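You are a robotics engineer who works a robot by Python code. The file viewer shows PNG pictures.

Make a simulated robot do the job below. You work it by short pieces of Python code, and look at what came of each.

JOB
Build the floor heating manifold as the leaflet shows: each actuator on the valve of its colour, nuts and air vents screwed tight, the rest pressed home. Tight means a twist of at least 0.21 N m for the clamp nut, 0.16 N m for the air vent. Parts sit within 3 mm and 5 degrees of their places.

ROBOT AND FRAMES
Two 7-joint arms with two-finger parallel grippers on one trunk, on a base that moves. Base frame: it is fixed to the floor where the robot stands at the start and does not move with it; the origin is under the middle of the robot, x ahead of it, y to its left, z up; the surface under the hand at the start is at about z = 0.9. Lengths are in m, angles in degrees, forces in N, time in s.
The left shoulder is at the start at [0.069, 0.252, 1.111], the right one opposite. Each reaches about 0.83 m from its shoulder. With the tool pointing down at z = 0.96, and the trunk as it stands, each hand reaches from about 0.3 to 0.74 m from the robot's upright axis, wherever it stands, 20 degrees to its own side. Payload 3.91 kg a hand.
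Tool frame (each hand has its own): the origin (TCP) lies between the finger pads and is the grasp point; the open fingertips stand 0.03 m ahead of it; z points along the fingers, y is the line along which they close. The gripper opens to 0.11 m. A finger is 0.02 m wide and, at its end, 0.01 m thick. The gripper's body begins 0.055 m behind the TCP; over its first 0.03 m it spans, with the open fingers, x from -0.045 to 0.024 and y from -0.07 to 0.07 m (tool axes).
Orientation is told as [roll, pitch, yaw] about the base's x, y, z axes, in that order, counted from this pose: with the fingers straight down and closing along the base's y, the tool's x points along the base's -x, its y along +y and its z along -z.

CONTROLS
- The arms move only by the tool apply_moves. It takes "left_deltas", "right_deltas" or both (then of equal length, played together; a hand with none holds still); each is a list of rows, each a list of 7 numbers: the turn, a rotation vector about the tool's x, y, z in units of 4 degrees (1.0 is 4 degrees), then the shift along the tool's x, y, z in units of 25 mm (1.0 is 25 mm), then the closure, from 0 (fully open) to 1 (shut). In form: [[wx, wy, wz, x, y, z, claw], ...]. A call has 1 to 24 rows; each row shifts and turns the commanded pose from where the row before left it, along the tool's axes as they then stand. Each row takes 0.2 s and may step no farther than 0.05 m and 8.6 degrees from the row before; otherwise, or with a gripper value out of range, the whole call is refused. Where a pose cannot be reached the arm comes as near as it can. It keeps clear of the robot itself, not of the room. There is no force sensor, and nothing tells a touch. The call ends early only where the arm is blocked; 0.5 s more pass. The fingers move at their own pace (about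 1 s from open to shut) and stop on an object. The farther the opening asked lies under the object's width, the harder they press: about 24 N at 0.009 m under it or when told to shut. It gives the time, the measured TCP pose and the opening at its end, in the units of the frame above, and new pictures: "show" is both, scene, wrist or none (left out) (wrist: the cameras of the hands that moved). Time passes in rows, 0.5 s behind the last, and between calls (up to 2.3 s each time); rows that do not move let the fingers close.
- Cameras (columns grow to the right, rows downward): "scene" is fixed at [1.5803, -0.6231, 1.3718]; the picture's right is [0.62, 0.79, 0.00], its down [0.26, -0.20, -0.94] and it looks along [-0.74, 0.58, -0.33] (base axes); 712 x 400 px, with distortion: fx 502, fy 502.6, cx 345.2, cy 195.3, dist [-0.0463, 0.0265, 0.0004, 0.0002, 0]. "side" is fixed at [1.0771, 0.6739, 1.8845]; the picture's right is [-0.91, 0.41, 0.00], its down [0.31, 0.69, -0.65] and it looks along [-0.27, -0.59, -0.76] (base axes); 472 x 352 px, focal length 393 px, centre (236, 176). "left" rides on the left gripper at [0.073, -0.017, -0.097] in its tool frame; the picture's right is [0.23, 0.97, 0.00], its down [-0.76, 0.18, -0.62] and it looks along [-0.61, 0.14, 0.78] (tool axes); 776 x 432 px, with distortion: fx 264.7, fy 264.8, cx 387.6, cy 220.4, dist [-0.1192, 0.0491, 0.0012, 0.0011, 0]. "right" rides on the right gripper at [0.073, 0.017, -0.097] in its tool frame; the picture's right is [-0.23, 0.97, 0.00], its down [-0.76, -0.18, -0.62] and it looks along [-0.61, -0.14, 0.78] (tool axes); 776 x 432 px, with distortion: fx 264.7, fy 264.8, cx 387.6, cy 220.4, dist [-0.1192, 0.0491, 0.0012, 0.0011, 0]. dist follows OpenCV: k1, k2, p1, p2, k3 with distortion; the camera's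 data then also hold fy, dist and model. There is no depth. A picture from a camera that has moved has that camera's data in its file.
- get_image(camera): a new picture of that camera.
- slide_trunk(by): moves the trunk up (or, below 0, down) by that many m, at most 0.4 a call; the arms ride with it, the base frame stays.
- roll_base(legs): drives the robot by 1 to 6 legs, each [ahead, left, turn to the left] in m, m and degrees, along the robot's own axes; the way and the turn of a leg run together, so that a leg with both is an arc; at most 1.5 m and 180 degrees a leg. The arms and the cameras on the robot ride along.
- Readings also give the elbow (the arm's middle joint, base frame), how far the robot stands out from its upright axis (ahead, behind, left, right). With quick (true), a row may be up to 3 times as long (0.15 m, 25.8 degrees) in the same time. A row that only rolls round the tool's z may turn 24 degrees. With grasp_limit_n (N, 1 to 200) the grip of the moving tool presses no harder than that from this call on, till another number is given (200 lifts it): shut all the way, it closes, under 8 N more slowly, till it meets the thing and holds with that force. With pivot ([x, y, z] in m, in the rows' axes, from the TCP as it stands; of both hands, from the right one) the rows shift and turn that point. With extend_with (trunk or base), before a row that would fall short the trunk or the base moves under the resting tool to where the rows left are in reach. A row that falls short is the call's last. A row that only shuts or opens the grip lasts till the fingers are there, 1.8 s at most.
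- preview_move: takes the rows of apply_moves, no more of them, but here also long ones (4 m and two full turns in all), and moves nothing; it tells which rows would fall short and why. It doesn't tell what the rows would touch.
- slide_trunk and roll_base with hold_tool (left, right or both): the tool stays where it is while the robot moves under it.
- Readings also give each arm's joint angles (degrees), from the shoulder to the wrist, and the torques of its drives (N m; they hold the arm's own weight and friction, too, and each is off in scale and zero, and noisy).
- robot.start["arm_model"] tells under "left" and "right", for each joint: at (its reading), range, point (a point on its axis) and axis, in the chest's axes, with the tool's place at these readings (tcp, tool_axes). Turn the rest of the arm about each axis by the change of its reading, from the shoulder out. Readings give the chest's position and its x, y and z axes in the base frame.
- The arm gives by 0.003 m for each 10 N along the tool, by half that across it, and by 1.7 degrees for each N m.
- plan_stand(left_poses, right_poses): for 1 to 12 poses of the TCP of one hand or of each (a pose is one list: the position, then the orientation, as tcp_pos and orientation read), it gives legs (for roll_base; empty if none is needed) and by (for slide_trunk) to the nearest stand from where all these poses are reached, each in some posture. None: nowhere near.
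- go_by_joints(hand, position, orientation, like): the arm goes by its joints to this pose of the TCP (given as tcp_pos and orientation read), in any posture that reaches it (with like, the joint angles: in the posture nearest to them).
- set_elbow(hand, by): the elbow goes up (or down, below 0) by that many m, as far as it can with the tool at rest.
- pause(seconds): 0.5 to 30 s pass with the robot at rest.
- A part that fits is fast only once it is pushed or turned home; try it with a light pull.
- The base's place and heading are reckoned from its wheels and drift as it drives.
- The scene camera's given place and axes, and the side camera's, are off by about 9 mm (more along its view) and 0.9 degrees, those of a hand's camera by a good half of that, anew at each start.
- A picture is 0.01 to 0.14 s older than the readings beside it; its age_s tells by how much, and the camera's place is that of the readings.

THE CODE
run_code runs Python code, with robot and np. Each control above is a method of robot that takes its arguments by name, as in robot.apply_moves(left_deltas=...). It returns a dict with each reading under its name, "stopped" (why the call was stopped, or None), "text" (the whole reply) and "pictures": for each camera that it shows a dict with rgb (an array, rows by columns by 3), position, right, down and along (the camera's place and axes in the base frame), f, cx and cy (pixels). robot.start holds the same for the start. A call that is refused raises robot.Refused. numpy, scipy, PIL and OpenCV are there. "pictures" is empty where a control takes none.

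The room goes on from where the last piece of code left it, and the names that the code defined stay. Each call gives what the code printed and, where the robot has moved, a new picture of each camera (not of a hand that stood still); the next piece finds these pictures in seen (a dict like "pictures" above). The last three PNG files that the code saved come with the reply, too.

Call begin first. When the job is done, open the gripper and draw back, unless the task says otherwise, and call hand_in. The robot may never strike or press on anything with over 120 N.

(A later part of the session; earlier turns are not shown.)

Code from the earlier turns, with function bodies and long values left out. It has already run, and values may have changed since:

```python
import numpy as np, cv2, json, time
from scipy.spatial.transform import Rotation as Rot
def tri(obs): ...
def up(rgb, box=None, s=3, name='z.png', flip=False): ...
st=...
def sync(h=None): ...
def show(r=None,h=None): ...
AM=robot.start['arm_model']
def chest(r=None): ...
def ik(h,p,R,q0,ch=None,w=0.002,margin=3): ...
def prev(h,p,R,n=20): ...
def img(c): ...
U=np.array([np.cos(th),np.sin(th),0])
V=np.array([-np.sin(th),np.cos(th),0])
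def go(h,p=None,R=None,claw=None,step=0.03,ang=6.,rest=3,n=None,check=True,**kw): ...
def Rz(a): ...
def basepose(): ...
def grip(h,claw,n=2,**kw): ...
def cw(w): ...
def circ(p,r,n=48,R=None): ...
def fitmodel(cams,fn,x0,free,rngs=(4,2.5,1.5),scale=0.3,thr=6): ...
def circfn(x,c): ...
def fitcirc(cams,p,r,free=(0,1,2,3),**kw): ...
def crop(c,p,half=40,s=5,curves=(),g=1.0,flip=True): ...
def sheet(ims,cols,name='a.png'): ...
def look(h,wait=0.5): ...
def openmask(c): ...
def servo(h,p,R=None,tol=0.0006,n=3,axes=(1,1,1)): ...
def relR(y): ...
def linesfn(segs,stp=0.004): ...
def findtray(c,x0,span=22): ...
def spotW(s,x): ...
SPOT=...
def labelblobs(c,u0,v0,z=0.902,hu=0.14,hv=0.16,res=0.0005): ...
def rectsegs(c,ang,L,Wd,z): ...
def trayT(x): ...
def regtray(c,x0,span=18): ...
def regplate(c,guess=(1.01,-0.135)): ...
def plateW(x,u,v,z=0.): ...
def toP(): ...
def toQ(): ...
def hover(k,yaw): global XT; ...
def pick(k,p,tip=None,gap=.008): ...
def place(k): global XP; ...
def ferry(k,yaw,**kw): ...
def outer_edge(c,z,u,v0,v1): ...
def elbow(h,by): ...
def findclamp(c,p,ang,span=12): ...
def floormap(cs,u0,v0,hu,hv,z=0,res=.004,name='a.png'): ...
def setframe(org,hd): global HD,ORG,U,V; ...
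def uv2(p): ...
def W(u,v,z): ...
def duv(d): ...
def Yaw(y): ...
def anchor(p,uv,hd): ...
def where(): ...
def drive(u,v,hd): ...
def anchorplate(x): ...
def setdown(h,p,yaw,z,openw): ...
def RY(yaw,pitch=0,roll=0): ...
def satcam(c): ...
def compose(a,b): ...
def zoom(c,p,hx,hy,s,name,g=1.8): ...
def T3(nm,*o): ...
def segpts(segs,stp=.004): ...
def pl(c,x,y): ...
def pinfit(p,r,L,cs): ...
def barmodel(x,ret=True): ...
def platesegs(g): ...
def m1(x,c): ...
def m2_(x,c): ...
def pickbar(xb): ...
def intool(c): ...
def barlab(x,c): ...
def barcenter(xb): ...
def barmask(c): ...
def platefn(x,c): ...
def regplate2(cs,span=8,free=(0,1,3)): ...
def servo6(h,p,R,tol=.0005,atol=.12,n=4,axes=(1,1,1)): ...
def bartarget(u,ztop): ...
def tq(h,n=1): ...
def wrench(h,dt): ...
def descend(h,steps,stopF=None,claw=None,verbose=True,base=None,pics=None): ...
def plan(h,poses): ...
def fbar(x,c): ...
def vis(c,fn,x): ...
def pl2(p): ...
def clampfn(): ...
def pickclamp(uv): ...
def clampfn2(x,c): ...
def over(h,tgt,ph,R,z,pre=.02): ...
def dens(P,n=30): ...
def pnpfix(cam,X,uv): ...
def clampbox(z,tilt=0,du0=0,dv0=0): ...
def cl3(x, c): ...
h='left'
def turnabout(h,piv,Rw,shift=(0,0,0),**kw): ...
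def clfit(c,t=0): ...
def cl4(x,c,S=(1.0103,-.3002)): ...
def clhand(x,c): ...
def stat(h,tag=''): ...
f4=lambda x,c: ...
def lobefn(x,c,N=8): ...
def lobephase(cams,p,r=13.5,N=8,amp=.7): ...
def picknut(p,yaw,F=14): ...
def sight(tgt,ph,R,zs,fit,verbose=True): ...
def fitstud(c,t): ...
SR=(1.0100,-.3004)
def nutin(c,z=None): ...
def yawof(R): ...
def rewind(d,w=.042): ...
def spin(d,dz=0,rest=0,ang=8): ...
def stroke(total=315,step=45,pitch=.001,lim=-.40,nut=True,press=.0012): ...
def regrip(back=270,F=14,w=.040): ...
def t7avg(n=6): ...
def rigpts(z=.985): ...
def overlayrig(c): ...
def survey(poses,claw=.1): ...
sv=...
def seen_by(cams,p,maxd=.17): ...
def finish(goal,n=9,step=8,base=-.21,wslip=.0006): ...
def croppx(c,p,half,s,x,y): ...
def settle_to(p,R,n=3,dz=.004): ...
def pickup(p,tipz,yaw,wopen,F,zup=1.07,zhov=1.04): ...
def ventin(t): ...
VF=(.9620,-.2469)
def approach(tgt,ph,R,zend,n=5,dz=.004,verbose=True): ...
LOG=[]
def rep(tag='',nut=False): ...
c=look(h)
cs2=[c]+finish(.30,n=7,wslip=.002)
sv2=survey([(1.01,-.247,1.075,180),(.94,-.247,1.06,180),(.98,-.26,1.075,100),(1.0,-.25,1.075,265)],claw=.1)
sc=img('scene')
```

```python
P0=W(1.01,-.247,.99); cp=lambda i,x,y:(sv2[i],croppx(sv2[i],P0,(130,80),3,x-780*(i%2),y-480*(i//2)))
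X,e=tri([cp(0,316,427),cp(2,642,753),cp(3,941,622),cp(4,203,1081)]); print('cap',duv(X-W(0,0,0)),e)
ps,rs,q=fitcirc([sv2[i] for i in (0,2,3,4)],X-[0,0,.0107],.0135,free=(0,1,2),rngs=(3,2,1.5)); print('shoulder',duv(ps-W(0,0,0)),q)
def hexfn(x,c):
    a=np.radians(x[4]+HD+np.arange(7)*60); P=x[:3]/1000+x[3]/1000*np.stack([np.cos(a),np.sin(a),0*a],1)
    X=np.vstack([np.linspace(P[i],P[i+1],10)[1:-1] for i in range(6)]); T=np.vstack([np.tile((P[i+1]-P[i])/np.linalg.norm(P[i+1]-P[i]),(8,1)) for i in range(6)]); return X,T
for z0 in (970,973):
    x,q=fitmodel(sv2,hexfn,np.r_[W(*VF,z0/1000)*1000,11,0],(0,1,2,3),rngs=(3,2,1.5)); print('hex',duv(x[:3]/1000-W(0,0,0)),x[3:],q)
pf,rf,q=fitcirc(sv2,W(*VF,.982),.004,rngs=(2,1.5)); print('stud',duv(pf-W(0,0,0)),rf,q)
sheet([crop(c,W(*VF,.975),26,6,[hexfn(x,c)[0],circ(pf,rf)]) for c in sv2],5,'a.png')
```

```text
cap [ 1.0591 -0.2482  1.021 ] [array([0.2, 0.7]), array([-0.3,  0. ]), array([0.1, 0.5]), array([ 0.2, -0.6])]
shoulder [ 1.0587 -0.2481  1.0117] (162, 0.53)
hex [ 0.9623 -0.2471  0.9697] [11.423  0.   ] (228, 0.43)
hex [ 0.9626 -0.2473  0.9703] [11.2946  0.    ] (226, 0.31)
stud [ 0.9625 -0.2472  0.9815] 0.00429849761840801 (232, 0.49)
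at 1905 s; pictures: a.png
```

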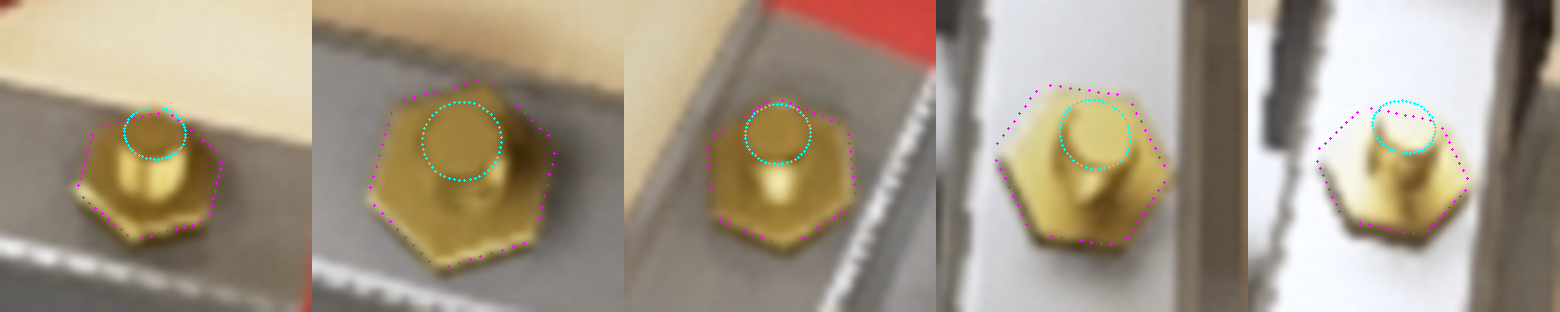

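```python
def ventz(cams,z0):
    for c in cams: c['mask']=np.full((432,776),255,np.uint8)
    p,r,q=fitcirc(cams,W(1.0588,-.248,z0),.0047,free=(0,1,2),rngs=(4,3,2,1.5)); return np.round(duv(p-W(0,0,0)),4),q
print(len(LOG))
for a,b,z in((0,7,1.0268),(7,16,1.025),(16,25,1.024),(25,34,1.0225),(34,39,1.0215)):
    print(a,b,ventz([L[0] for L in LOG[a:b]],z))
print(ventz([L[0] for L in LOG[36:39]]+cs2,1.0215))
for pit in (35,45):
    R=Rot.from_rotvec(V*np.radians(pit)).as_matrix()@RY(180); print(duv(R[:,2]), prev(h,W(1.125,-.262,1.0),R)[:300])
```

```text
39
0 7 (array([ 1.0588, -0.2485,  1.0277]), (280, 0.49))
7 16 (array([ 1.0578, -0.2483,  1.0261]), (362, 0.68))
16 25 (array([ 1.0585, -0.2487,  1.0249]), (371, 0.54))
25 34 (array([ 1.0582, -0.2489,  1.0231]), (374, 0.57))
34 39 (array([ 1.0587, -0.2489,  1.0225]), (210, 0.5))
(array([ 1.0589, -0.249 ,  1.0224]), (351, 0.49))
[-0.5736 -0.     -0.8192] left hand would fall short: row 16, 17, 18, 19, 20 (row 16: joint 4 at its end (1 is at the shoulder); short by 0.004 m and 2.0 degrees; the last pose is in reach with the trunk moved by 0.05 m; with extend_with the robot looks for a place from which the rows are in reach)
[-0.7071  0.     -0.7071] left hand would fall short: row 14, 15, 16, 17, 18, 19, 20 (row 14: joint 4 at its end (1 is at the shoulder); short by 0.005 m and 2.0 degrees; the last pose is in reach with the trunk moved by 0.05 m; with extend_with the robot looks for a place from which the rows are in reach)
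at 1905 s; pictures: scene, side
```

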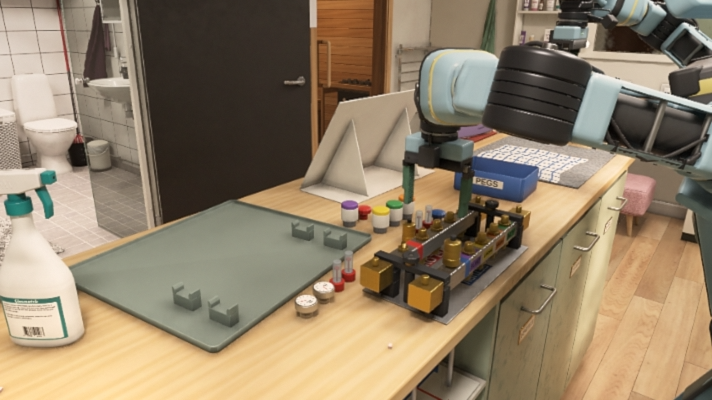

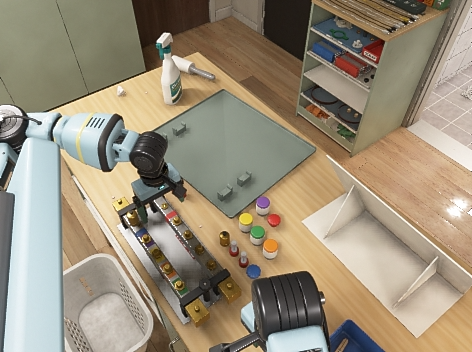

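```python
def RP(yaw,pit):
    R=RY(yaw); return Rot.from_rotvec(-R[:,1]*np.radians(pit)).as_matrix()@R
for yaw,pit,p in((140,45,(1.125,-.285,.985)),(125,45,(1.125,-.30,.985)),(150,40,(1.12,-.27,.985))):
    R=RP(yaw,pit); cam=W(*p)+R@np.array([.073,-.017,-.097]); print(duv(R[:,2]),duv(cam-W(0,0,0)))
go(h,W(1.06,-.3,1.10),RY(160),claw=cw(.06),rest=0,ang=8)
for yaw,pit,p in((140,45,(1.125,-.285,.985)),(125,45,(1.125,-.30,.985)),(110,45,(1.125,-.32,.985))): print(prev(h,W(*p),RP(yaw,pit))[:200])
```

```text
[-0.5417  0.4545 -0.7071] [ 1.228  -0.3492  1.002 ]
[-0.4056  0.5792 -0.7071] [ 1.2079 -0.3887  1.002 ]
[-0.5567  0.3214 -0.766 ] [ 1.2309 -0.3144  1.0124]
every row is in reach
every row is in reach
every row is in reach
at 1908 s; pictures: scene, left, side
```

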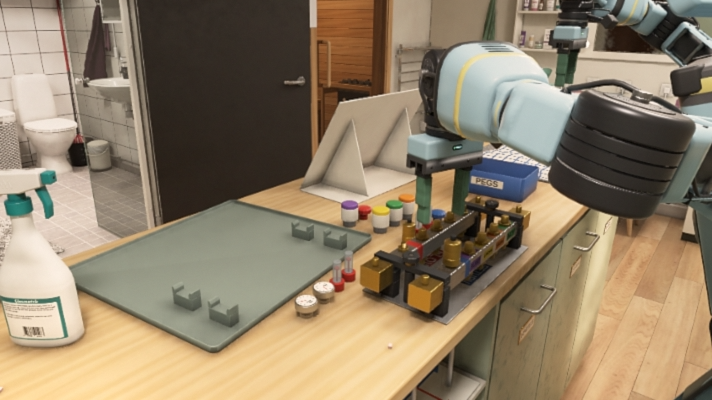

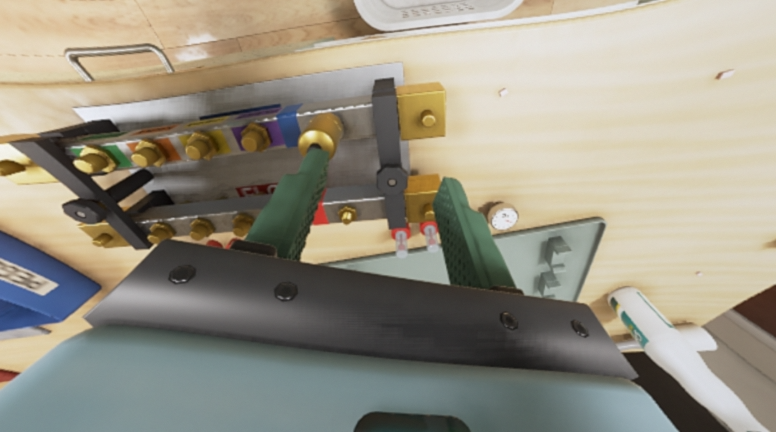

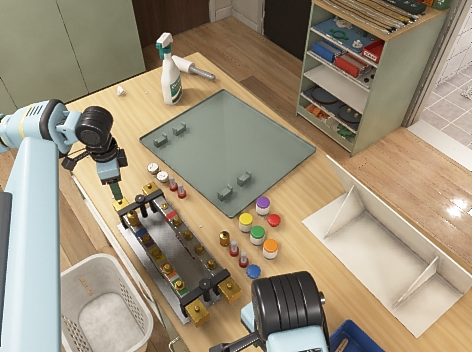

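```python
go(h,W(1.145,-.30,1.07),RP(140,45),rest=0,ang=7); go(h,W(1.142,-.295,.975),step=.015); lv=look(h); print(lv['q'])
sheet([crop(lv,W(1.03,-.25,.985),(130,70),6,[])],1,'a.png')
```

```text
[130.9, 114.8, -127.9, 134.6, 88.9, -42.1, -24.9]
at 1912 s; pictures: scene, left, side, a.png
```

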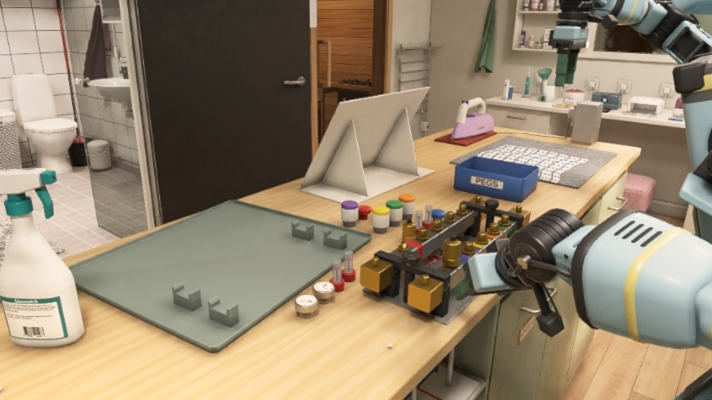

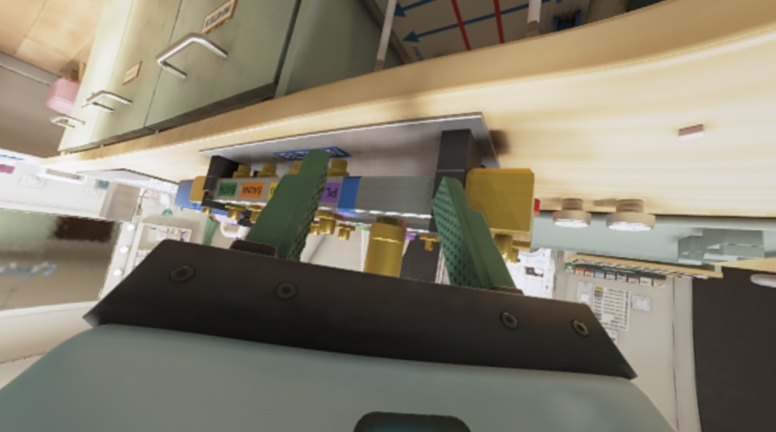

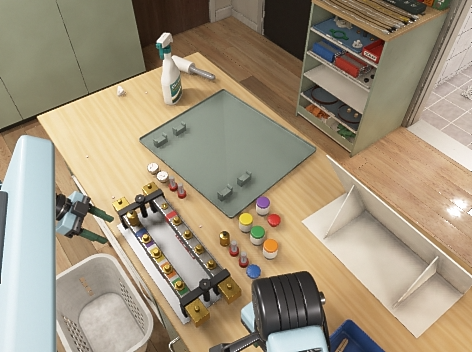

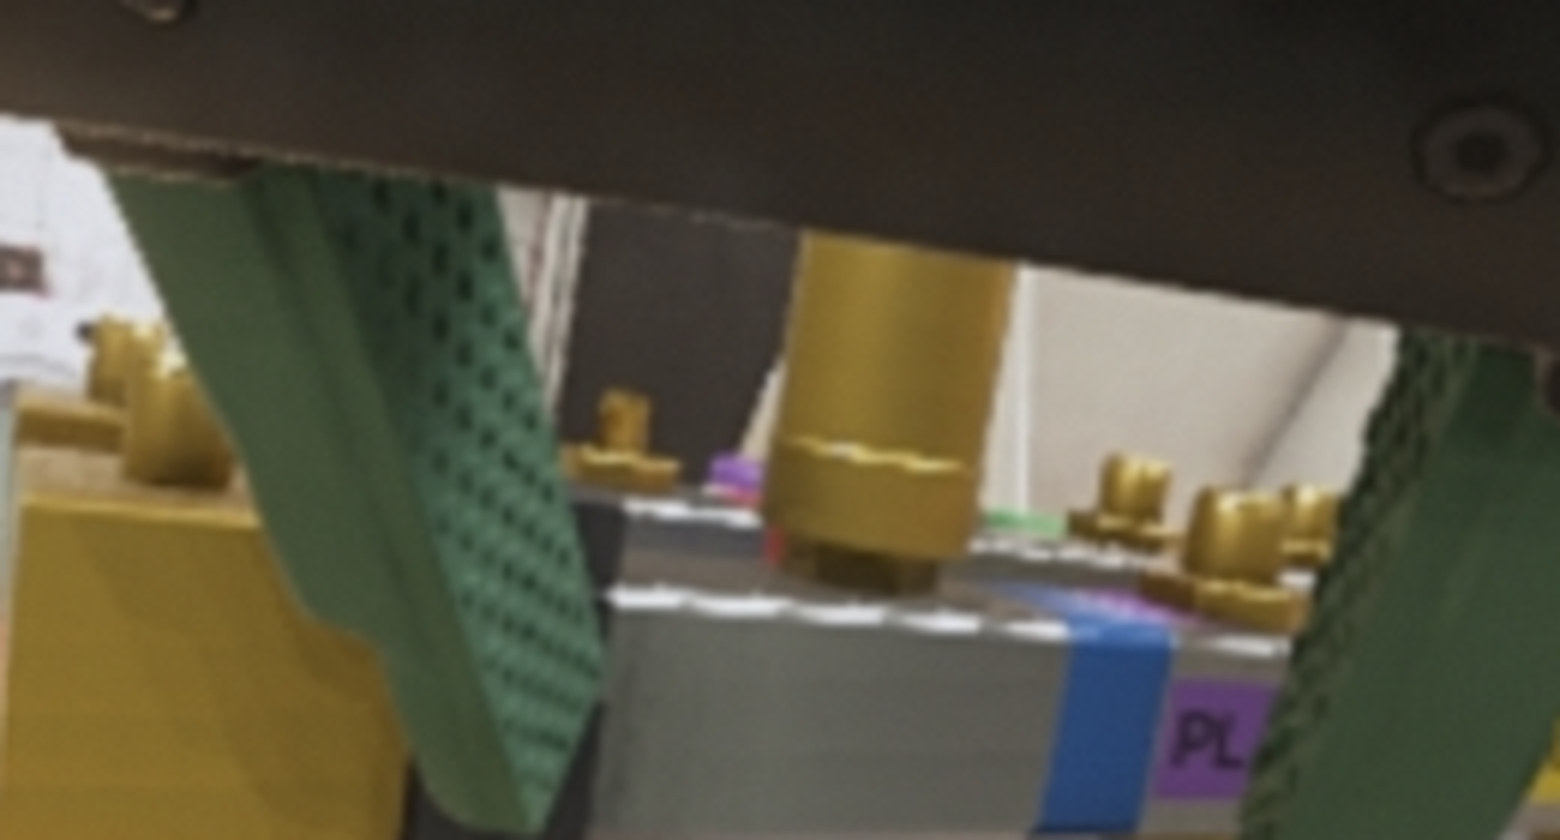

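```python
go(h,W(1.145,-.30,1.08),step=.02,rest=0); go(h,W(1.05,-.27,1.11),RY(180),rest=0,ang=7); go(h,W(.9,-.12,1.09),RY(270),rest=0,ang=8)
def approach(tgt,ph,R,zend,n=5,dz=.003,verbose=True):
    tgt=np.array(tgt,float); ph=np.array(ph,float); p=tgt-R@ph; p[2]=zend+n*dz+.01
    go(h,p,R,rest=0,step=.03,ang=8); offs=[]; rots=[]; Rc=R; T=[]; errs=[]; m=np.zeros(3)
    for i in range(n+1):
        p=tgt-m-Rc@ph; p[2]=zend+(n-i)*dz-m[2]
        go(h,p,Rc,step=.008,check=False,rest=0); c=look(h); T.append(tq(h))
        hp=c['tcp'][0]+c['tcp'][1]@ph; cp=st.cmd[h][0]+st.cmd[h][1]@ph; offs.append(hp-cp); rots.append(Rot.from_matrix(c['tcp'][1]@st.cmd[h][1].T).as_rotvec()); errs.append(np.round(duv(hp-tgt)[:2]*1000,1))
        m=m+(offs[-1]-m)*max(.4,1/(i+1))
        if i==0: Rc=Rot.from_rotvec(-np.mean(rots,0)*[1,1,0]).as_matrix()@R
    p=tgt-m-Rc@ph; p[2]=st.cmd[h][0][2]; go(h,p,check=False,rest=0)
    if verbose: print('approach errs',*errs,'rot',np.round(duv(np.degrees(Rot.from_matrix(c['tcp'][1]@R.T).as_rotvec())),2),c['q'])
    st.t0=np.mean(T[-3:],0); st.e0=m; st.off=m; return c
def lower(steps,stopF,gain=.00012,tag=''):
    """go down by steps; give way sideways to the side force; stop at stopF"""
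    out=[]
    for d in steps:
        go(h,st.cmd[h][0]-[0,0,d],check=False,rest=0,step=.003); t1=tq(h); c=look(h); t=(tq(h)+t1)/2
        F=wrench(h,t-st.t0); out.append((c,F)); print('z %.1f'%(c['tcp'][0][2]*1000),'uv',np.round((uv2(c['tcp'][0])-[1.01,-.135])*1000,1),'F',np.round(F,1),'t7 %.2f'%t[6],'w',c['w'])
        if np.hypot(*F[:2])>2 and gain: st.pend=(F[0]*U+F[1]*V)*gain; go(h,st.cmd[h][0]+st.pend,check=False,rest=0)
        if F[2]>stopF: break
    return out
ca,c1,c2,t=pickup(W(.8722,-.0798,0),.913,270,.044,200,zup=1.08)
p1,p2=ventin(t)
VF=(.9626,-.2474)
go(h,W(*VF,1.08),RY(280),rest=0)
c=approach(W(*VF,.982),(.0002,0,.043),RY(290),1.028)
o=lower([.0015]*2+[.001]*10,4.5); c=o[-1][0]
sheet([crop(t,(385,205),(55,65),5,[circ(p1,.0044),circ(p2,.0135)],g=1.1),crop(c,(385,180),(55,65),5,[],g=1.1)],2,'a.png')
```

```text
settled: err [ 0.  -0.3 -0.2] est [-0.3 -0.1 -0.2] rot [ 0.28  0.   -0.21] [111.8, 20.8, -110.9, 66.2, 101.4, -73.2, 132.1]
w 0.0279 0.0279 gz 0.9427999787850165
cap [-0.864   0.0597 -6.2   ] (47, 0.4) shoulder [-0.3691 -0.7685  4.5   ] (43, 0.34)
approach errs [-0.9 -0.3] [0.2 0.4] [-0.7  0.4] [-0.2  0.5] [ 1.3 -0. ] [-1.3  0.2] rot [0.06 0.15 0.33] [124.9, 53.0, -112.3, 94.9, 99.4, -80.4, 148.7]
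z 1025.5 uv [ -47.6 -112.6] F [ 0.3 -0.   0.2] t7 -0.18 w 0.0279
z 1024.3 uv [ -46.9 -111.7] F [-1.5 -0.7  0.4] t7 -0.12 w 0.0279
z 1022.3 uv [ -47.4 -113. ] F [-3.2  1.8 -0.7] t7 -0.18 w 0.0279
z 1021.5 uv [ -47.  -112.5] F [-2.2  2.1  0.7] t7 -0.20 w 0.0279
z 1021.9 uv [ -47.1 -111.9] F [-0.5  0.9  1.3] t7 -0.20 w 0.0279
z 1021.8 uv [ -47.1 -112. ] F [0.  0.4 3.5] t7 -0.19 w 0.0279
z 1022.0 uv [ -47.2 -112. ] F [ 0.4 -0.3  6.1] t7 -0.18 w 0.0279
at 1949 s; pictures: scene, left, side, a.png
```

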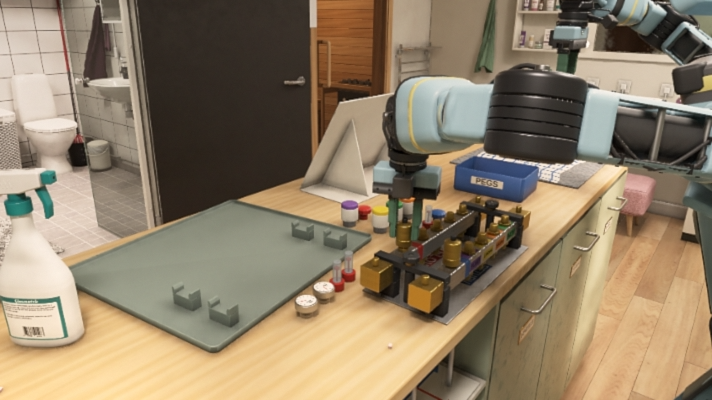

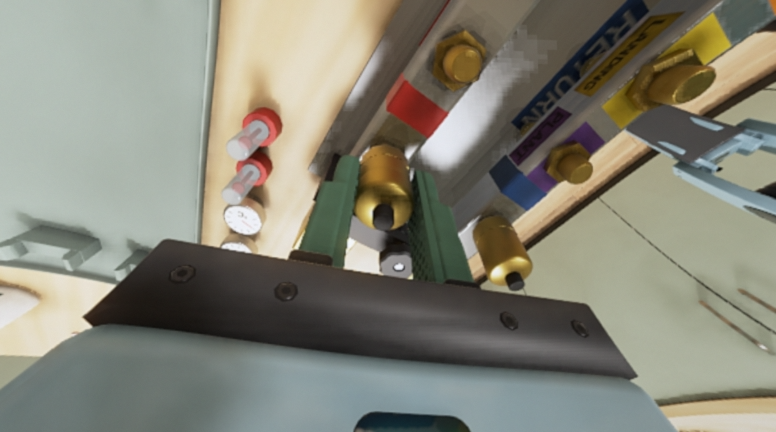

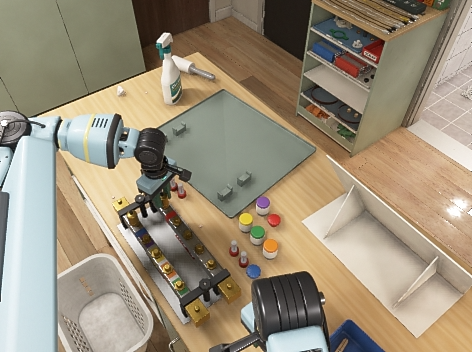

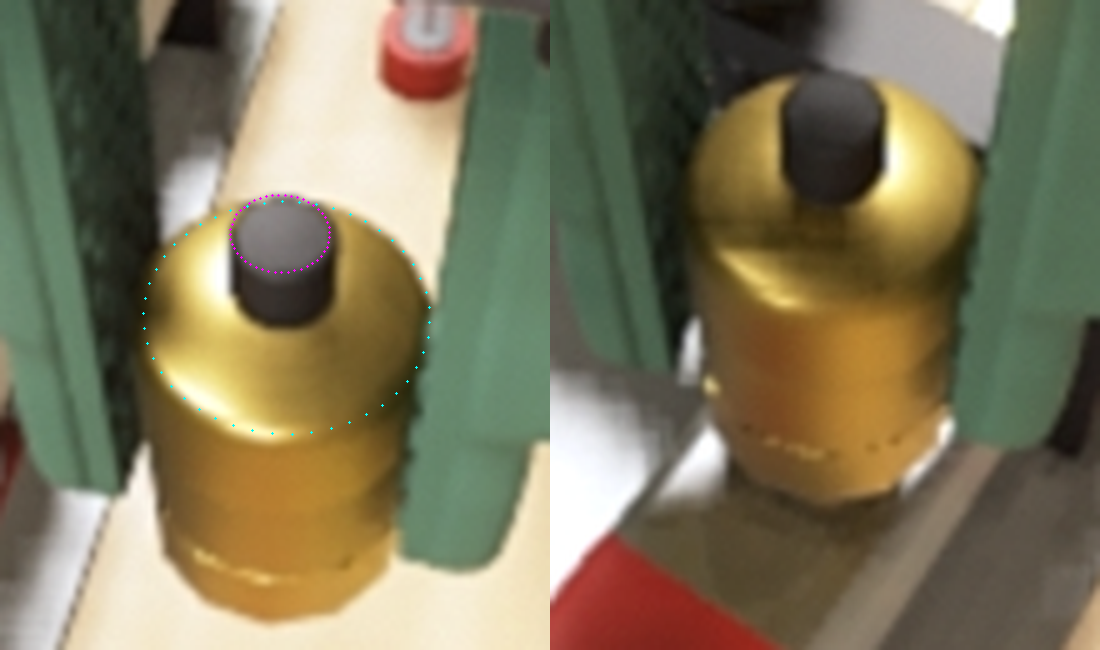

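```python
go(h,st.cmd[h][0]+[0,0,.0006],check=False,rest=0)
LOG=[]
tight=stroke(310,62,pitch=.0015,press=0,lim=-.33,nut=False)
go(h,st.cmd[h][0]+[0,0,.004],check=False,rest=0); L=rep('pull'); go(h,st.cmd[h][0]-[0,0,.003],check=False,rest=0); assert L[1][2]<-2.5
tot=310
for k in range(4):
    grip(h,cw(.042)); spin(-310,ang=22.5,rest=1); go(h,st.cmd[h][0]-[0,0,.0008],check=False,rest=1); grip(h,1.0,grasp_limit_n=200); n0=len(LOG); stp=62 if k<3 else 15.5
    tight=stroke(310,stp,pitch=.0015,press=.0005,lim=-.31,nut=False); tot+=stp*(len(LOG)-n0); print('total',tot)
    if tight: break
```

```text
yaw 228 z 1021.9 F [ 0.6 -0.9  6. ] t7 -0.25 -0.24 w 0.0279
 yaw 166 z 1021.5 F [ 0.5 -0.8  6.3] t7 -0.26 -0.19 w 0.0279
 yaw 104 z 1021.4 F [ 2.5 -3.1  2.7] t7 -0.22 -0.21 w 0.0279
 yaw 42 z 1020.5 F [-0.2 -3.3  1.8] t7 -0.22 -0.16 w 0.0279
 yaw 340 z 1021.0 F [-0.6 -0.5  3. ] t7 -0.26 -0.19 w 0.0279
pull yaw 340 z 1020.9 F [  0.5   1.9 -10.3] t7 -0.11 -0.20 w 0.0279
 yaw 228 z 1019.6 F [ 0.2 -0.2  1. ] t7 -0.24 -0.08 w 0.0275
 yaw 166 z 1019.4 F [ 0.6  1.  -5.1] t7 -0.10 -0.09 w 0.0275
 yaw 104 z 1019.1 F [ 0.4  0.7 -2.2] t7 -0.20 -0.12 w 0.0275
 yaw 42 z 1019.1 F [ 2.4 -0.6 -4.1] t7 -0.26 -0.26 w 0.0275
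 yaw 340 z 1018.3 F [ 2.9 -1.7 -2. ] t7 -0.30 -0.17 w 0.0275
total 620
 yaw 228 z 1019.6 F [-0.1 -0.2  1.6] t7 -0.26 -0.13 w 0.0279
 yaw 166 z 1018.6 F [2.7 1.2 0.4] t7 -0.24 -0.20 w 0.0279
 yaw 104 z 1019.1 F [ 1.7 -1.8  0.8] t7 -0.21 -0.19 w 0.0279
 yaw 42 z 1018.8 F [ 1.6 -1.6  0.9] t7 -0.15 -0.21 w 0.0279
 yaw 340 z 1018.9 F [ 2.2 -1.5  0.2] t7 -0.16 -0.19 w 0.0279
total 930
 yaw 228 z 1017.3 F [0.1 0.1 0.6] t7 -0.22 -0.13 w 0.0277
 yaw 166 z 1016.8 F [2.5 1.2 0.8] t7 -0.23 -0.21 w 0.0277
 yaw 104 z 1016.8 F [ 0.8  1.1 -5.2] t7 -0.13 -0.13 w 0.0277
 yaw 42 z 1017.0 F [ 0.5  0.6 -2.2] t7 -0.27 -0.13 w 0.0277
 yaw 340 z 1016.6 F [ 1.1  1.2 -8.6] t7 -0.21 -0.21 w 0.0277
total 1240
 yaw 274 z 1017.4 F [1.  3.1 3. ] t7 -0.22 -0.23 w 0.0278
 yaw 259 z 1017.7 F [1.5 2.4 2.5] t7 -0.27 -0.23 w 0.0278
 yaw 243 z 1017.1 F [0.9 2.9 0.4] t7 -0.25 -0.19 w 0.0278
 yaw 228 z 1017.6 F [4.2 2.2 1.6] t7 -0.23 -0.22 w 0.0278
 yaw 213 z 1017.7 F [ 3.5 -0.6  2.1] t7 -0.23 -0.22 w 0.0278
 yaw 197 z 1017.9 F [ 4.1 -0.7  2.1] t7 -0.22 -0.19 w 0.0278
 yaw 182 z 1018.0 F [ 4.1 -0.1  1.2] t7 -0.24 -0.18 w 0.0278
 yaw 166 z 1016.8 F [ 5.6 -1.7  2.2] t7 -0.25 -0.19 w 0.0278
 yaw 151 z 1017.4 F [ 5.6 -2.   1.7] t7 -0.23 -0.20 w 0.0278
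 yaw 135 z 1017.5 F [ 5.9 -2.   1.9] t7 -0.23 -0.23 w 0.0278
 yaw 119 z 1017.2 F [ 2.6 -2.9 -0.2] t7 -0.21 -0.23 w 0.0278
 yaw 104 z 1016.7 F [ 2.  -4.5  1.3] t7 -0.21 -0.21 w 0.0278
 yaw 88 z 1016.8 F [-0.3 -5.   2.1] t7 -0.42 -0.42 w 0.0278
resistance
total 1441.5
at 2048 s; pictures: scene, left, side
```

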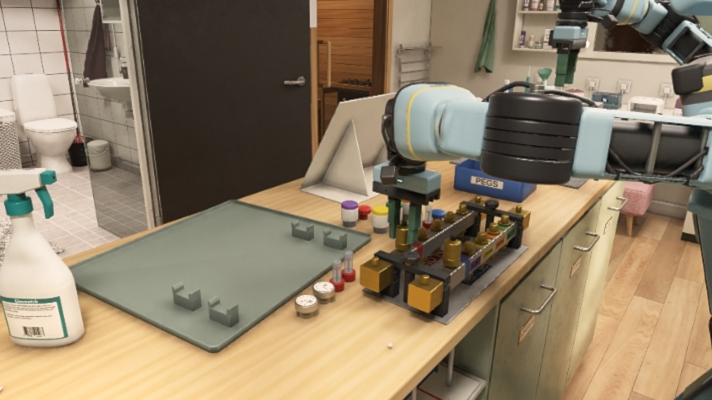

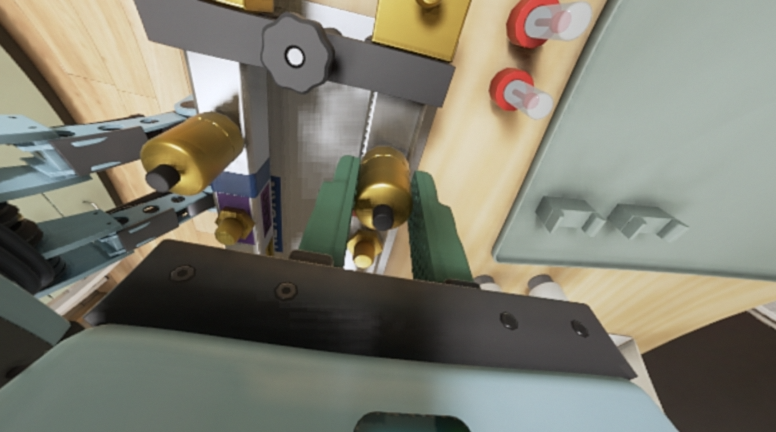

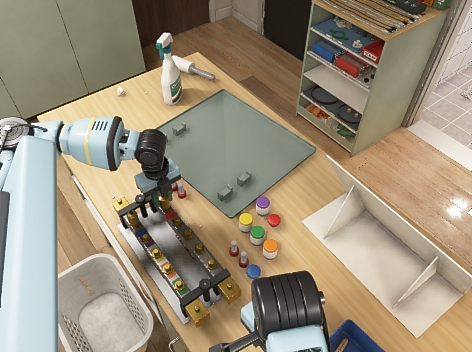

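```python
cs2=finish(.28,n=4,step=6,wslip=.002)
grip(h,cw(.05)); go(h,st.cmd[h][0]+[0,0,.055],check=False,step=.012); spin(-(180-yawof(st.cmd[h][1])),ang=22,rest=2); sync(h); print(yawof(st.cmd[h][1]))
go(h,W(*SR,1.075),RY(255),claw=cw(.045),rest=0); go(h,W(*SR,1.04)); c=look(h); openmask(c)
p,r,q=fitcirc([c],W(*SR,.9912),.0043,free=(0,1),rngs=(3,2,1.5)); x,q2=lobephase([c],p); print(uv2(p),q,(x[4]-HD)%45,q2)
sheet([crop(k,(385,165),(32,28),6,[],g=1.3) for k in cs2[:3]]+[crop(c,p,(32,28),6,[lobefn(x,c)[0]],g=1.3)],4,'a.png')
```

```text
83.1 -58.0 twist 0.21 then 0.25 0.0278
77.1 -63.9 twist 0.26 then 0.26 0.0278
71.2 -69.7 twist 0.25 then 0.26 0.0277
65.1 -75.7 twist 0.30 then 0.26 0.0277
180.48171237462773
[ 1.0097 -0.3012] (43, 0.55) 15.047428464933176 (95, 0.39)
at 2061 s; pictures: scene, left, side, a.png
```

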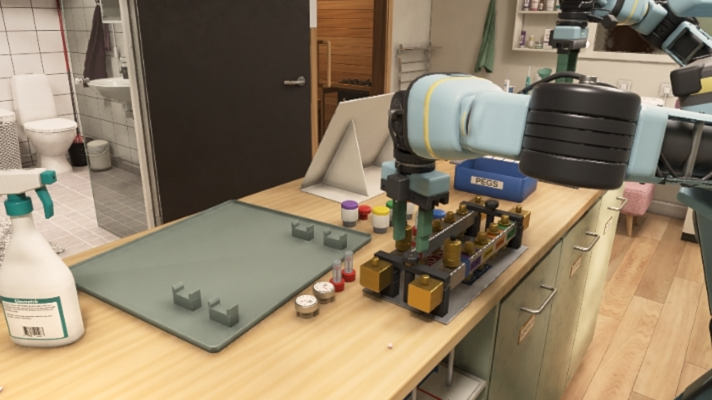

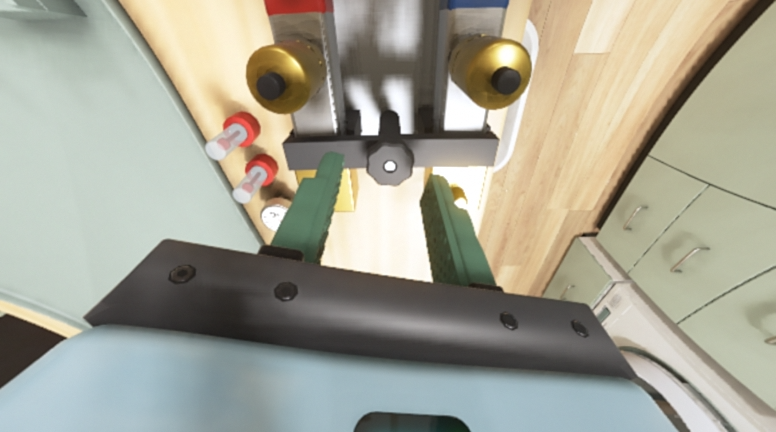

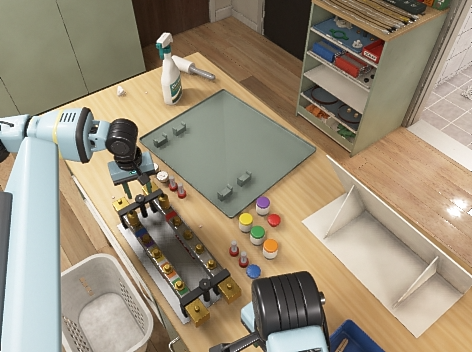

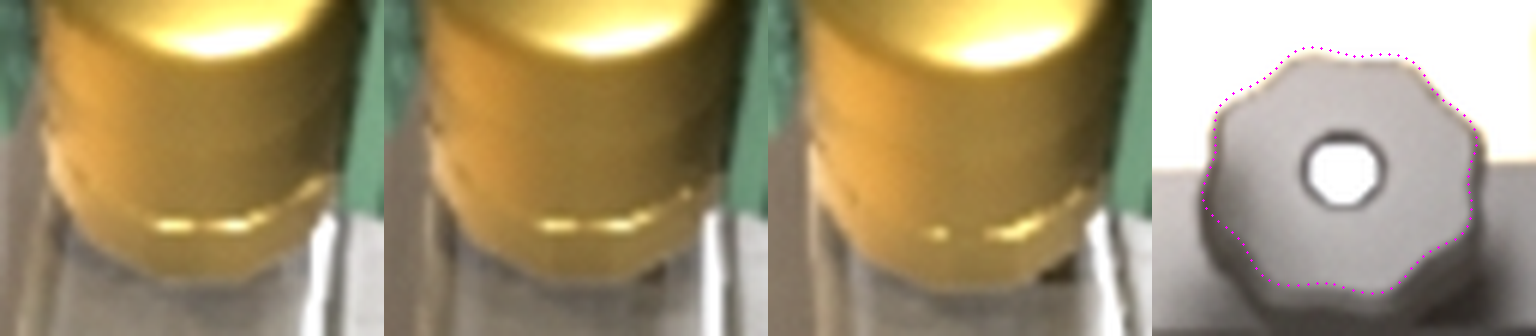

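```python
def nutphase(c,S):
    c['mask']=np.full((432,776),255,np.uint8); openmask(c)
    p,r,q=fitcirc([c],W(*S,.9912),.0043,free=(0,1),rngs=(3,2,1.5)); 
    x,q2=fitmodel([c],lobefn,np.r_[p*1000,13.4,st.ph+HD,.7],(0,1,4),rngs=(2,1.5,1.2)); st.ph=x[4]-HD; return round(st.ph,1),q2[1],x
def nutcheck(S,ph,yaw,n=8,step=3,goal=.48):
    st.ph=ph
    go(h,W(*S,1.035),RY(yaw),claw=cw(.038),rest=0); c=settle_to(W(*S,1.0085),RY(yaw)); print('open',nutphase(c,S)[:2])
    grip(h,1.0,n=3,grasp_limit_n=200); c=look(h); print('shut',c['w'],nutphase(c,S)[:2],tq(h)[6]); cs=[c]; w0=c['w']
    for i in range(n):
        spin(step); t1=st.r[h+'_joint torques'][6]; c=look(h); cs.append(c); print(round(yawof(c['tcp'][1]),1),'twist %.2f then %.2f'%(-.2-t1,-.2-tq(h)[6]),c['w'],nutphase(c,S)[:2])
        if -.2-t1>goal or c['w']>w0+.0006: break
    return cs
cs=nutcheck((1.0100,-.3006),15,262.5)
sheet([crop(c,(385,188),(36,36),5.5,[],g=1.3) for c in cs[:1]+cs[-3:]],4,'a.png')
```

```text
settled: err [-0.5 -0.1 -1.2] est [-0.2 -0.2 -0.3] rot [ 0.26 -0.16  0.05] [131.3, 64.4, -119.6, 103.9, 97.4, -78.8, 118.0]
open (np.float64(15.7), 0.28)
shut 0.0268 (np.float64(16.3), 0.19) -0.2
260.0 twist 0.37 then 0.22 0.0268 (np.float64(8.3), 0.66)
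256.9 twist 0.44 then 0.17 0.0268 (np.float64(9.4), 0.19)
254.0 twist 0.40 then 0.30 0.0268 (np.float64(3.2), 0.7)
251.0 twist 0.47 then 0.23 0.0268 (np.float64(0.6), 0.68)
247.9 twist 0.44 then 0.23 0.0268 (np.float64(1.0), 0.15)
244.8 twist 0.43 then 0.21 0.0268 (np.float64(3.6), 0.58)
242.1 twist 0.42 then 0.27 0.0268 (np.float64(-4.4), 0.27)
239.1 twist 0.43 then 0.25 0.0268 (np.float64(-6.6), 0.28)
at 2076 s; pictures: scene, left, side, a.png
```

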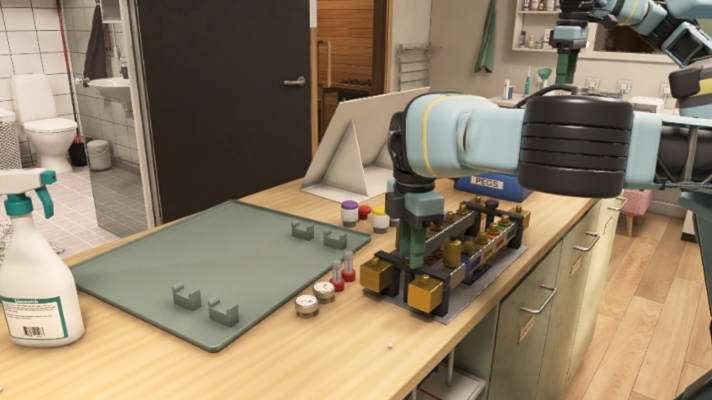

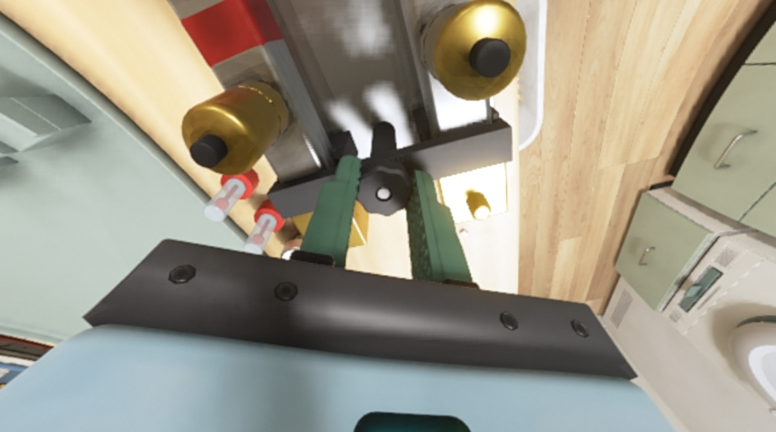

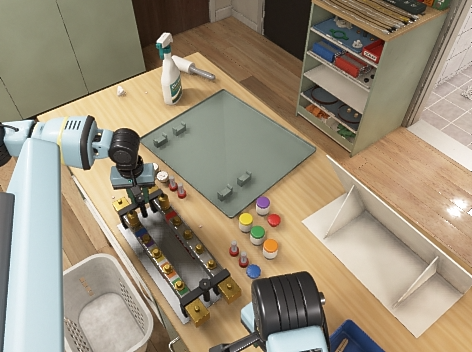

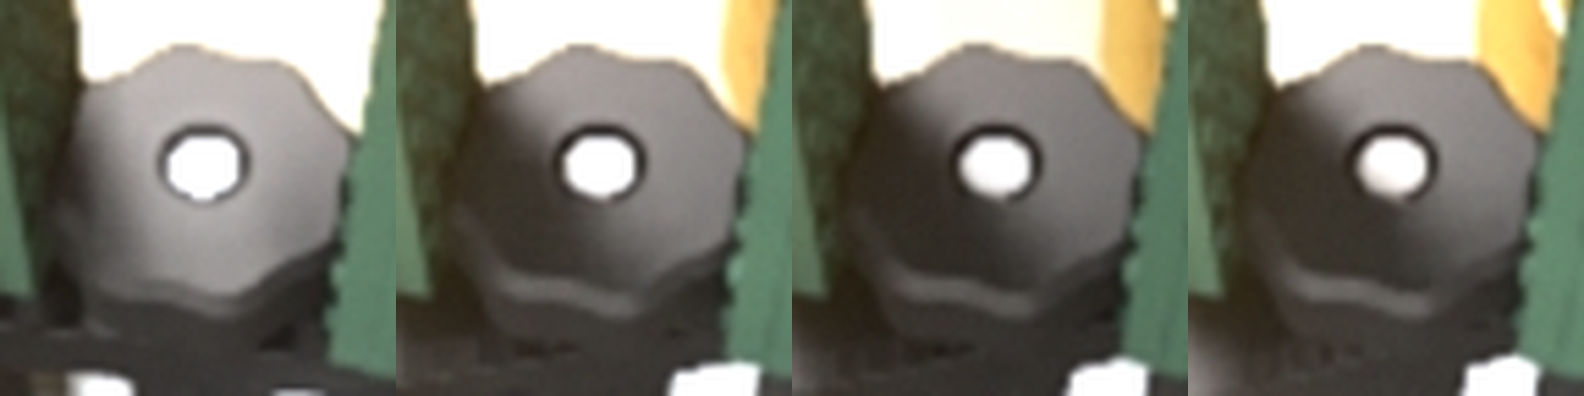

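```python
grip(h,cw(.04)); go(h,st.cmd[h][0]+[0,0,.07],check=False,step=.012); sync(h)
go(h,W(.93,-.15,1.10),RY(270),claw=cw(.07),rest=1)
for nm in('yellow','green','orange','purple','red'):
    for z in(1.03,.955):
        print(nm,z,prev(h,W(*SPOT[nm],z),RY(270))[:230])
show(); print(where())
```

```text
yellow 1.03 every row is in reach
yellow 0.955 every row is in reach
green 1.03 left hand would fall short: row 20 (row 20: the arm is stretched; short by 0.007 m and 0.0 degrees; the last pose is in reach with the trunk moved by -0.05 m; with extend_with the robot looks for a place from which the rows are in
green 0.955 left hand would fall short: row 20 (row 20: the arm is stretched; short by 0.012 m and 0.0 degrees; the last pose is in reach with the trunk moved by -0.05 m; with extend_with the robot looks for a place from which the rows are in
orange 1.03 left hand would fall short: row 19, 20 (row 19: the arm is stretched; short by 0.01 m and 0.0 degrees; no clear posture reaches the last pose from here; it does with the base 0.1 m ahead and 0.0 to the left; it does with the tool 
orange 0.955 left hand would fall short: row 18, 19, 20 (row 18: the arm is stretched; short by 0.004 m and 0.0 degrees; the last pose is in reach with the trunk moved by -0.05 m; with extend_with the robot looks for a place from which the row
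purple 1.03 left hand would fall short: row 14, 15, 16, 17, 18, 19, 20 (row 14: the arm is stretched; short by 0.006 m and 0.0 degrees; no clear posture reaches the last pose from here; it does with the base 0.2 m ahead and 0.0 to the left; w
purple 0.955 left hand would fall short: row 14, 15, 16, 17, 18, 19, 20 (row 14: the arm is stretched; short by 0.006 m and 0.0 degrees; no clear posture reaches the last pose from here; it does with the base 0.1 m ahead and 0.0 to the left an
red 1.03 left hand would fall short: row 14, 15, 16, 17, 18, 19, 20 (row 14: the arm is stretched; short by 0.011 m and 0.0 degrees; no clear posture reaches the last pose from here; it does with the base 0.2 m ahead and 0.0 to the left; w
red 0.955 left hand would fall short: row 14, 15, 16, 17, 18, 19, 20 (row 14: the arm is stretched; short by 0.011 m and 0.0 degrees; no clear posture reaches the last pose from here; it does with the base 0.1 m ahead and 0.0 to the left an
left pos [1.0249, 0.0707, 1.0984] ori [-0.2, 0.0, -71.3] w 0.0699 q [133.6, 37.2, -112.5, 87.0, 109.5, -84.1, 133.9] elb [1.3147, -0.0371, 1.3097]
right pos [0.9923, 0.5364, 1.2491] ori [-0.1, -0.2, -161.1] w 0.0598 q [144.5, 44.5, -93.8, 103.9, 119.8, -104.0, 63.2] elb [1.0623, 0.8221, 1.349]
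base [1.4565, 0.4757, -160.2] trunk [-0.46, 0.055] chest [1.4333, 0.4667, 1.2095] out [0.598, 0.28, 0.51, 0.531]
[   1.4684    0.0928 -179.1183]
at 2080 s; pictures: scene, left, side
```

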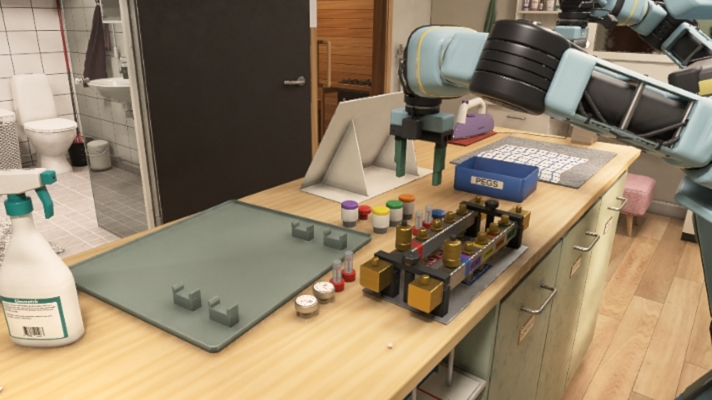

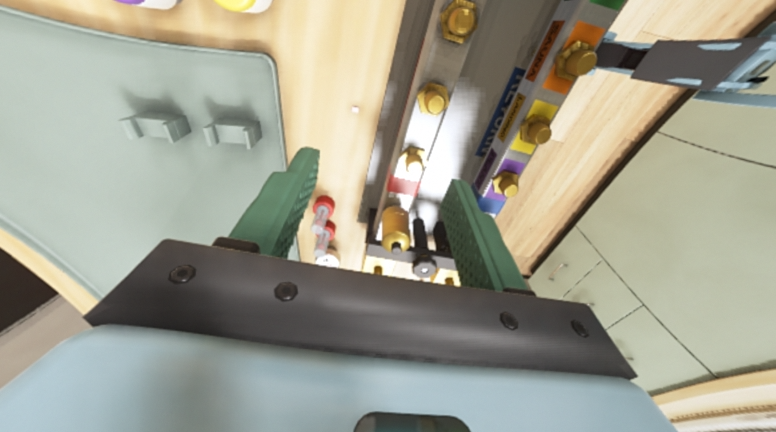

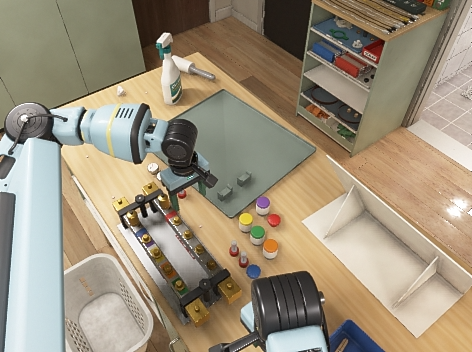

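```python
print(AM['left']['range'])
def chest_turned(dh):
    cp,cR=chest(); b=basepose(); O=np.array([b[0],b[1],0]); return O+Rz(dh)@(cp-O),Rz(dh)@cR
q0=st.r['left_joint angles']
for dh in(-18,-22,-26):
    ch=chest_turned(dh); print('turn',dh)
    for nm,p,y in(('purple',W(.72,-.095,1.03),270),('red',W(.72,-.042,.94),270),('orange',W(.797,.03,1.03),270),('R1',W(1.058,-.013,1.02),270),('R3',W(1.058,-.125,1.02),270),('R4',W(1.058,-.18,1.02),270),('Re-',W(1.058,-.335,1.01),180),('Re+',W(1.058,.065,1.01),180)):
        q,e,a=ik('left',p,RY(y),q0,ch); print('  ',nm,np.round(q),round(e,1),round(a,1))
```

```text
[[-66.0, 170.0], [-23.0, 147.0], [-147.0, 147.0], [2.0, 144.0], [-164.0, 164.0], [-115.0, 115.0], [-172.0, 172.0]]
turn -18
   purple [ 117.   27. -113.   30.  110.  -86.  108.] 0.0 0.0
   red [ 105.   15. -111.   14.  111.  -81.  105.] 0.3 0.0
   orange [ 123.   28. -115.   62.  109.  -80.  137.] 0.0 0.0
   R1 [ 156.   40. -144.  128.  112.  -56.  169.] 11.2 3.1
   R3 [ 135.   77. -117.  136.   93.  -85.  165.] 0.0 0.0
   R4 [ 134.   89. -113.  136.   91.  -91.  154.] 0.0 0.0
   Re- [ 125.  110. -102.  124.   87.  -95.   31.] 0.0 0.0
   Re+ [ 128.   38. -111.  124.   97.  -74.   99.] 0.0 0.0
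turn -22
   purple [ 120.   37. -115.   43.  109.  -84.  114.] 0.0 0.0
   red [ 110.   29. -114.   37.  110.  -76.  116.] 0.0 0.0
   orange [ 125.   35. -116.   69.  108.  -79.  140.] 0.0 0.0
   R1 [ 157.   50. -144.  130.  109.  -61.  169.] 17.8 4.8
   R3 [ 134.   85. -115.  140.   92.  -89.  165.] 0.0 0.0
   R4 [ 132.   97. -110.  139.   90.  -94.  153.] 0.0 0.0
   Re- [122. 117. -99. 125.  87. -96.  29.] 0.0 0.0
   Re+ [ 129.   43. -113.  127.   96.  -74.  101.] 0.0 0.0
turn -26
   purple [ 123.   46. -117.   52.  108.  -83.  118.] 0.0 0.0
   red [ 112.   39. -116.   47.  109.  -74.  121.] 0.0 0.0
   orange [ 127.   42. -118.   75.  107.  -79.  143.] 0.0 0.0
   R1 [ 158.   60. -144.  133.  105.  -68.  169.] 24.0 6.1
   R3 [ 135.   92. -114.  141.   92.  -92.  164.] 5.5 0.7
   R4 [ 130.  105. -106.  141.   90.  -96.  152.] 0.4 0.0
   Re- [120. 125. -96. 127.  87. -96.  27.] 0.0 0.0
   Re+ [ 130.   49. -114.  131.   95.  -75.  104.] 0.0 0.0
at 2080 s; pictures: none, as the robot has not moved
```

```python
VV=[122.3,66.3,10.3,-45.7]
def rigT(x): 
    O=W(1.01,-.135,0); return lambda P:(np.array(P)-O)@Rz(x[2]).T+O+(x[0]*U+x[1]*V)/1000
def valvefn(x,c,parts=('hex','top')):
    # x: du,dv,yaw,dz, hexR, uR,vR,uF,vF, topr, topz
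    key=id(c); Xs=[];Ts=[]; T=rigT(x)
    for bi,(u,du,dv) in enumerate(((1.0582,x[5],x[6]),(.9618,x[7],x[8]))):
        for j,v in enumerate(VV):
            if (bi,j) in st.covered: continue
            p0=W(u,-.135+v/1000,.9715)
            if not seen_by([c],p0,.15): continue
            p=W(u+du/1000,-.135+(v+dv)/1000,.9715+x[3]/1000); d=(c['position']-p0)[:2]; dn=np.linalg.norm(d); d=d/dn
            X,Tn=hexfn(np.r_[p*1000,x[4],0],c); X0,_=hexfn(np.r_[p0*1000,14.,0],c); r0=(X0-p0)[:,:2]
            sh=.013*dn/(c['position'][2]-.9715); t=np.clip(-(r0@d),0,sh); vis=np.linalg.norm(r0+t[:,None]*d,axis=1)>.0085
            Xs.append(T(X[vis]));Ts.append(Tn[vis])
            X,Tn=circfn(np.r_[p[:2]*1000,x[10]+x[3],x[9]],c); Xs.append(T(X[::2]));Ts.append(Tn[::2])
    if not Xs: return np.array([W(1.01,-.135,2.)]*2),np.array([U,U])
    return np.vstack(Xs),np.vstack(Ts)
st.covered=set()
x0=np.array([0,0,0,0,14.,0,0,0,.5,6.6,984.])
cams=[c for c in sv+sv2 if len(valvefn(x0,c)[0])>2]
xv,q=fitmodel(cams,valvefn,x0,(2,3,4,5,6,7,8,9,10),rngs=(2.5,1.5,1.5)); print(xv,q)
for c in cams: print(fitmodel([c],valvefn,xv,(0,1),rngs=(2,1.5))[0][:2],end=' ')
sheet([crop(c,(388,130),(260,125),3,[valvefn(xv,c)[0]]) for c in (sv[2],sv[5])],1,'a.png')
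```

```text
[  0.       0.       0.0658  -0.7282  14.2194   0.5478   0.0583   0.2095   0.9247   6.7645 985.7639] (1981, 0.53)
[-0.5946 -0.1385] [0.1657 0.551 ] [ 1.2838 -0.6913] [ 0.8009 -1.2268] [0.3423 0.0459] [0.1741 0.1759] [-0.2635  0.4431] [-0.0551 -0.0583] [ 0.2184 -0.2837] [ 0.7756 -0.2718] [-0.1435  0.1195] [-0.1855 -0.0386]
at 2080 s; pictures: a.png
```

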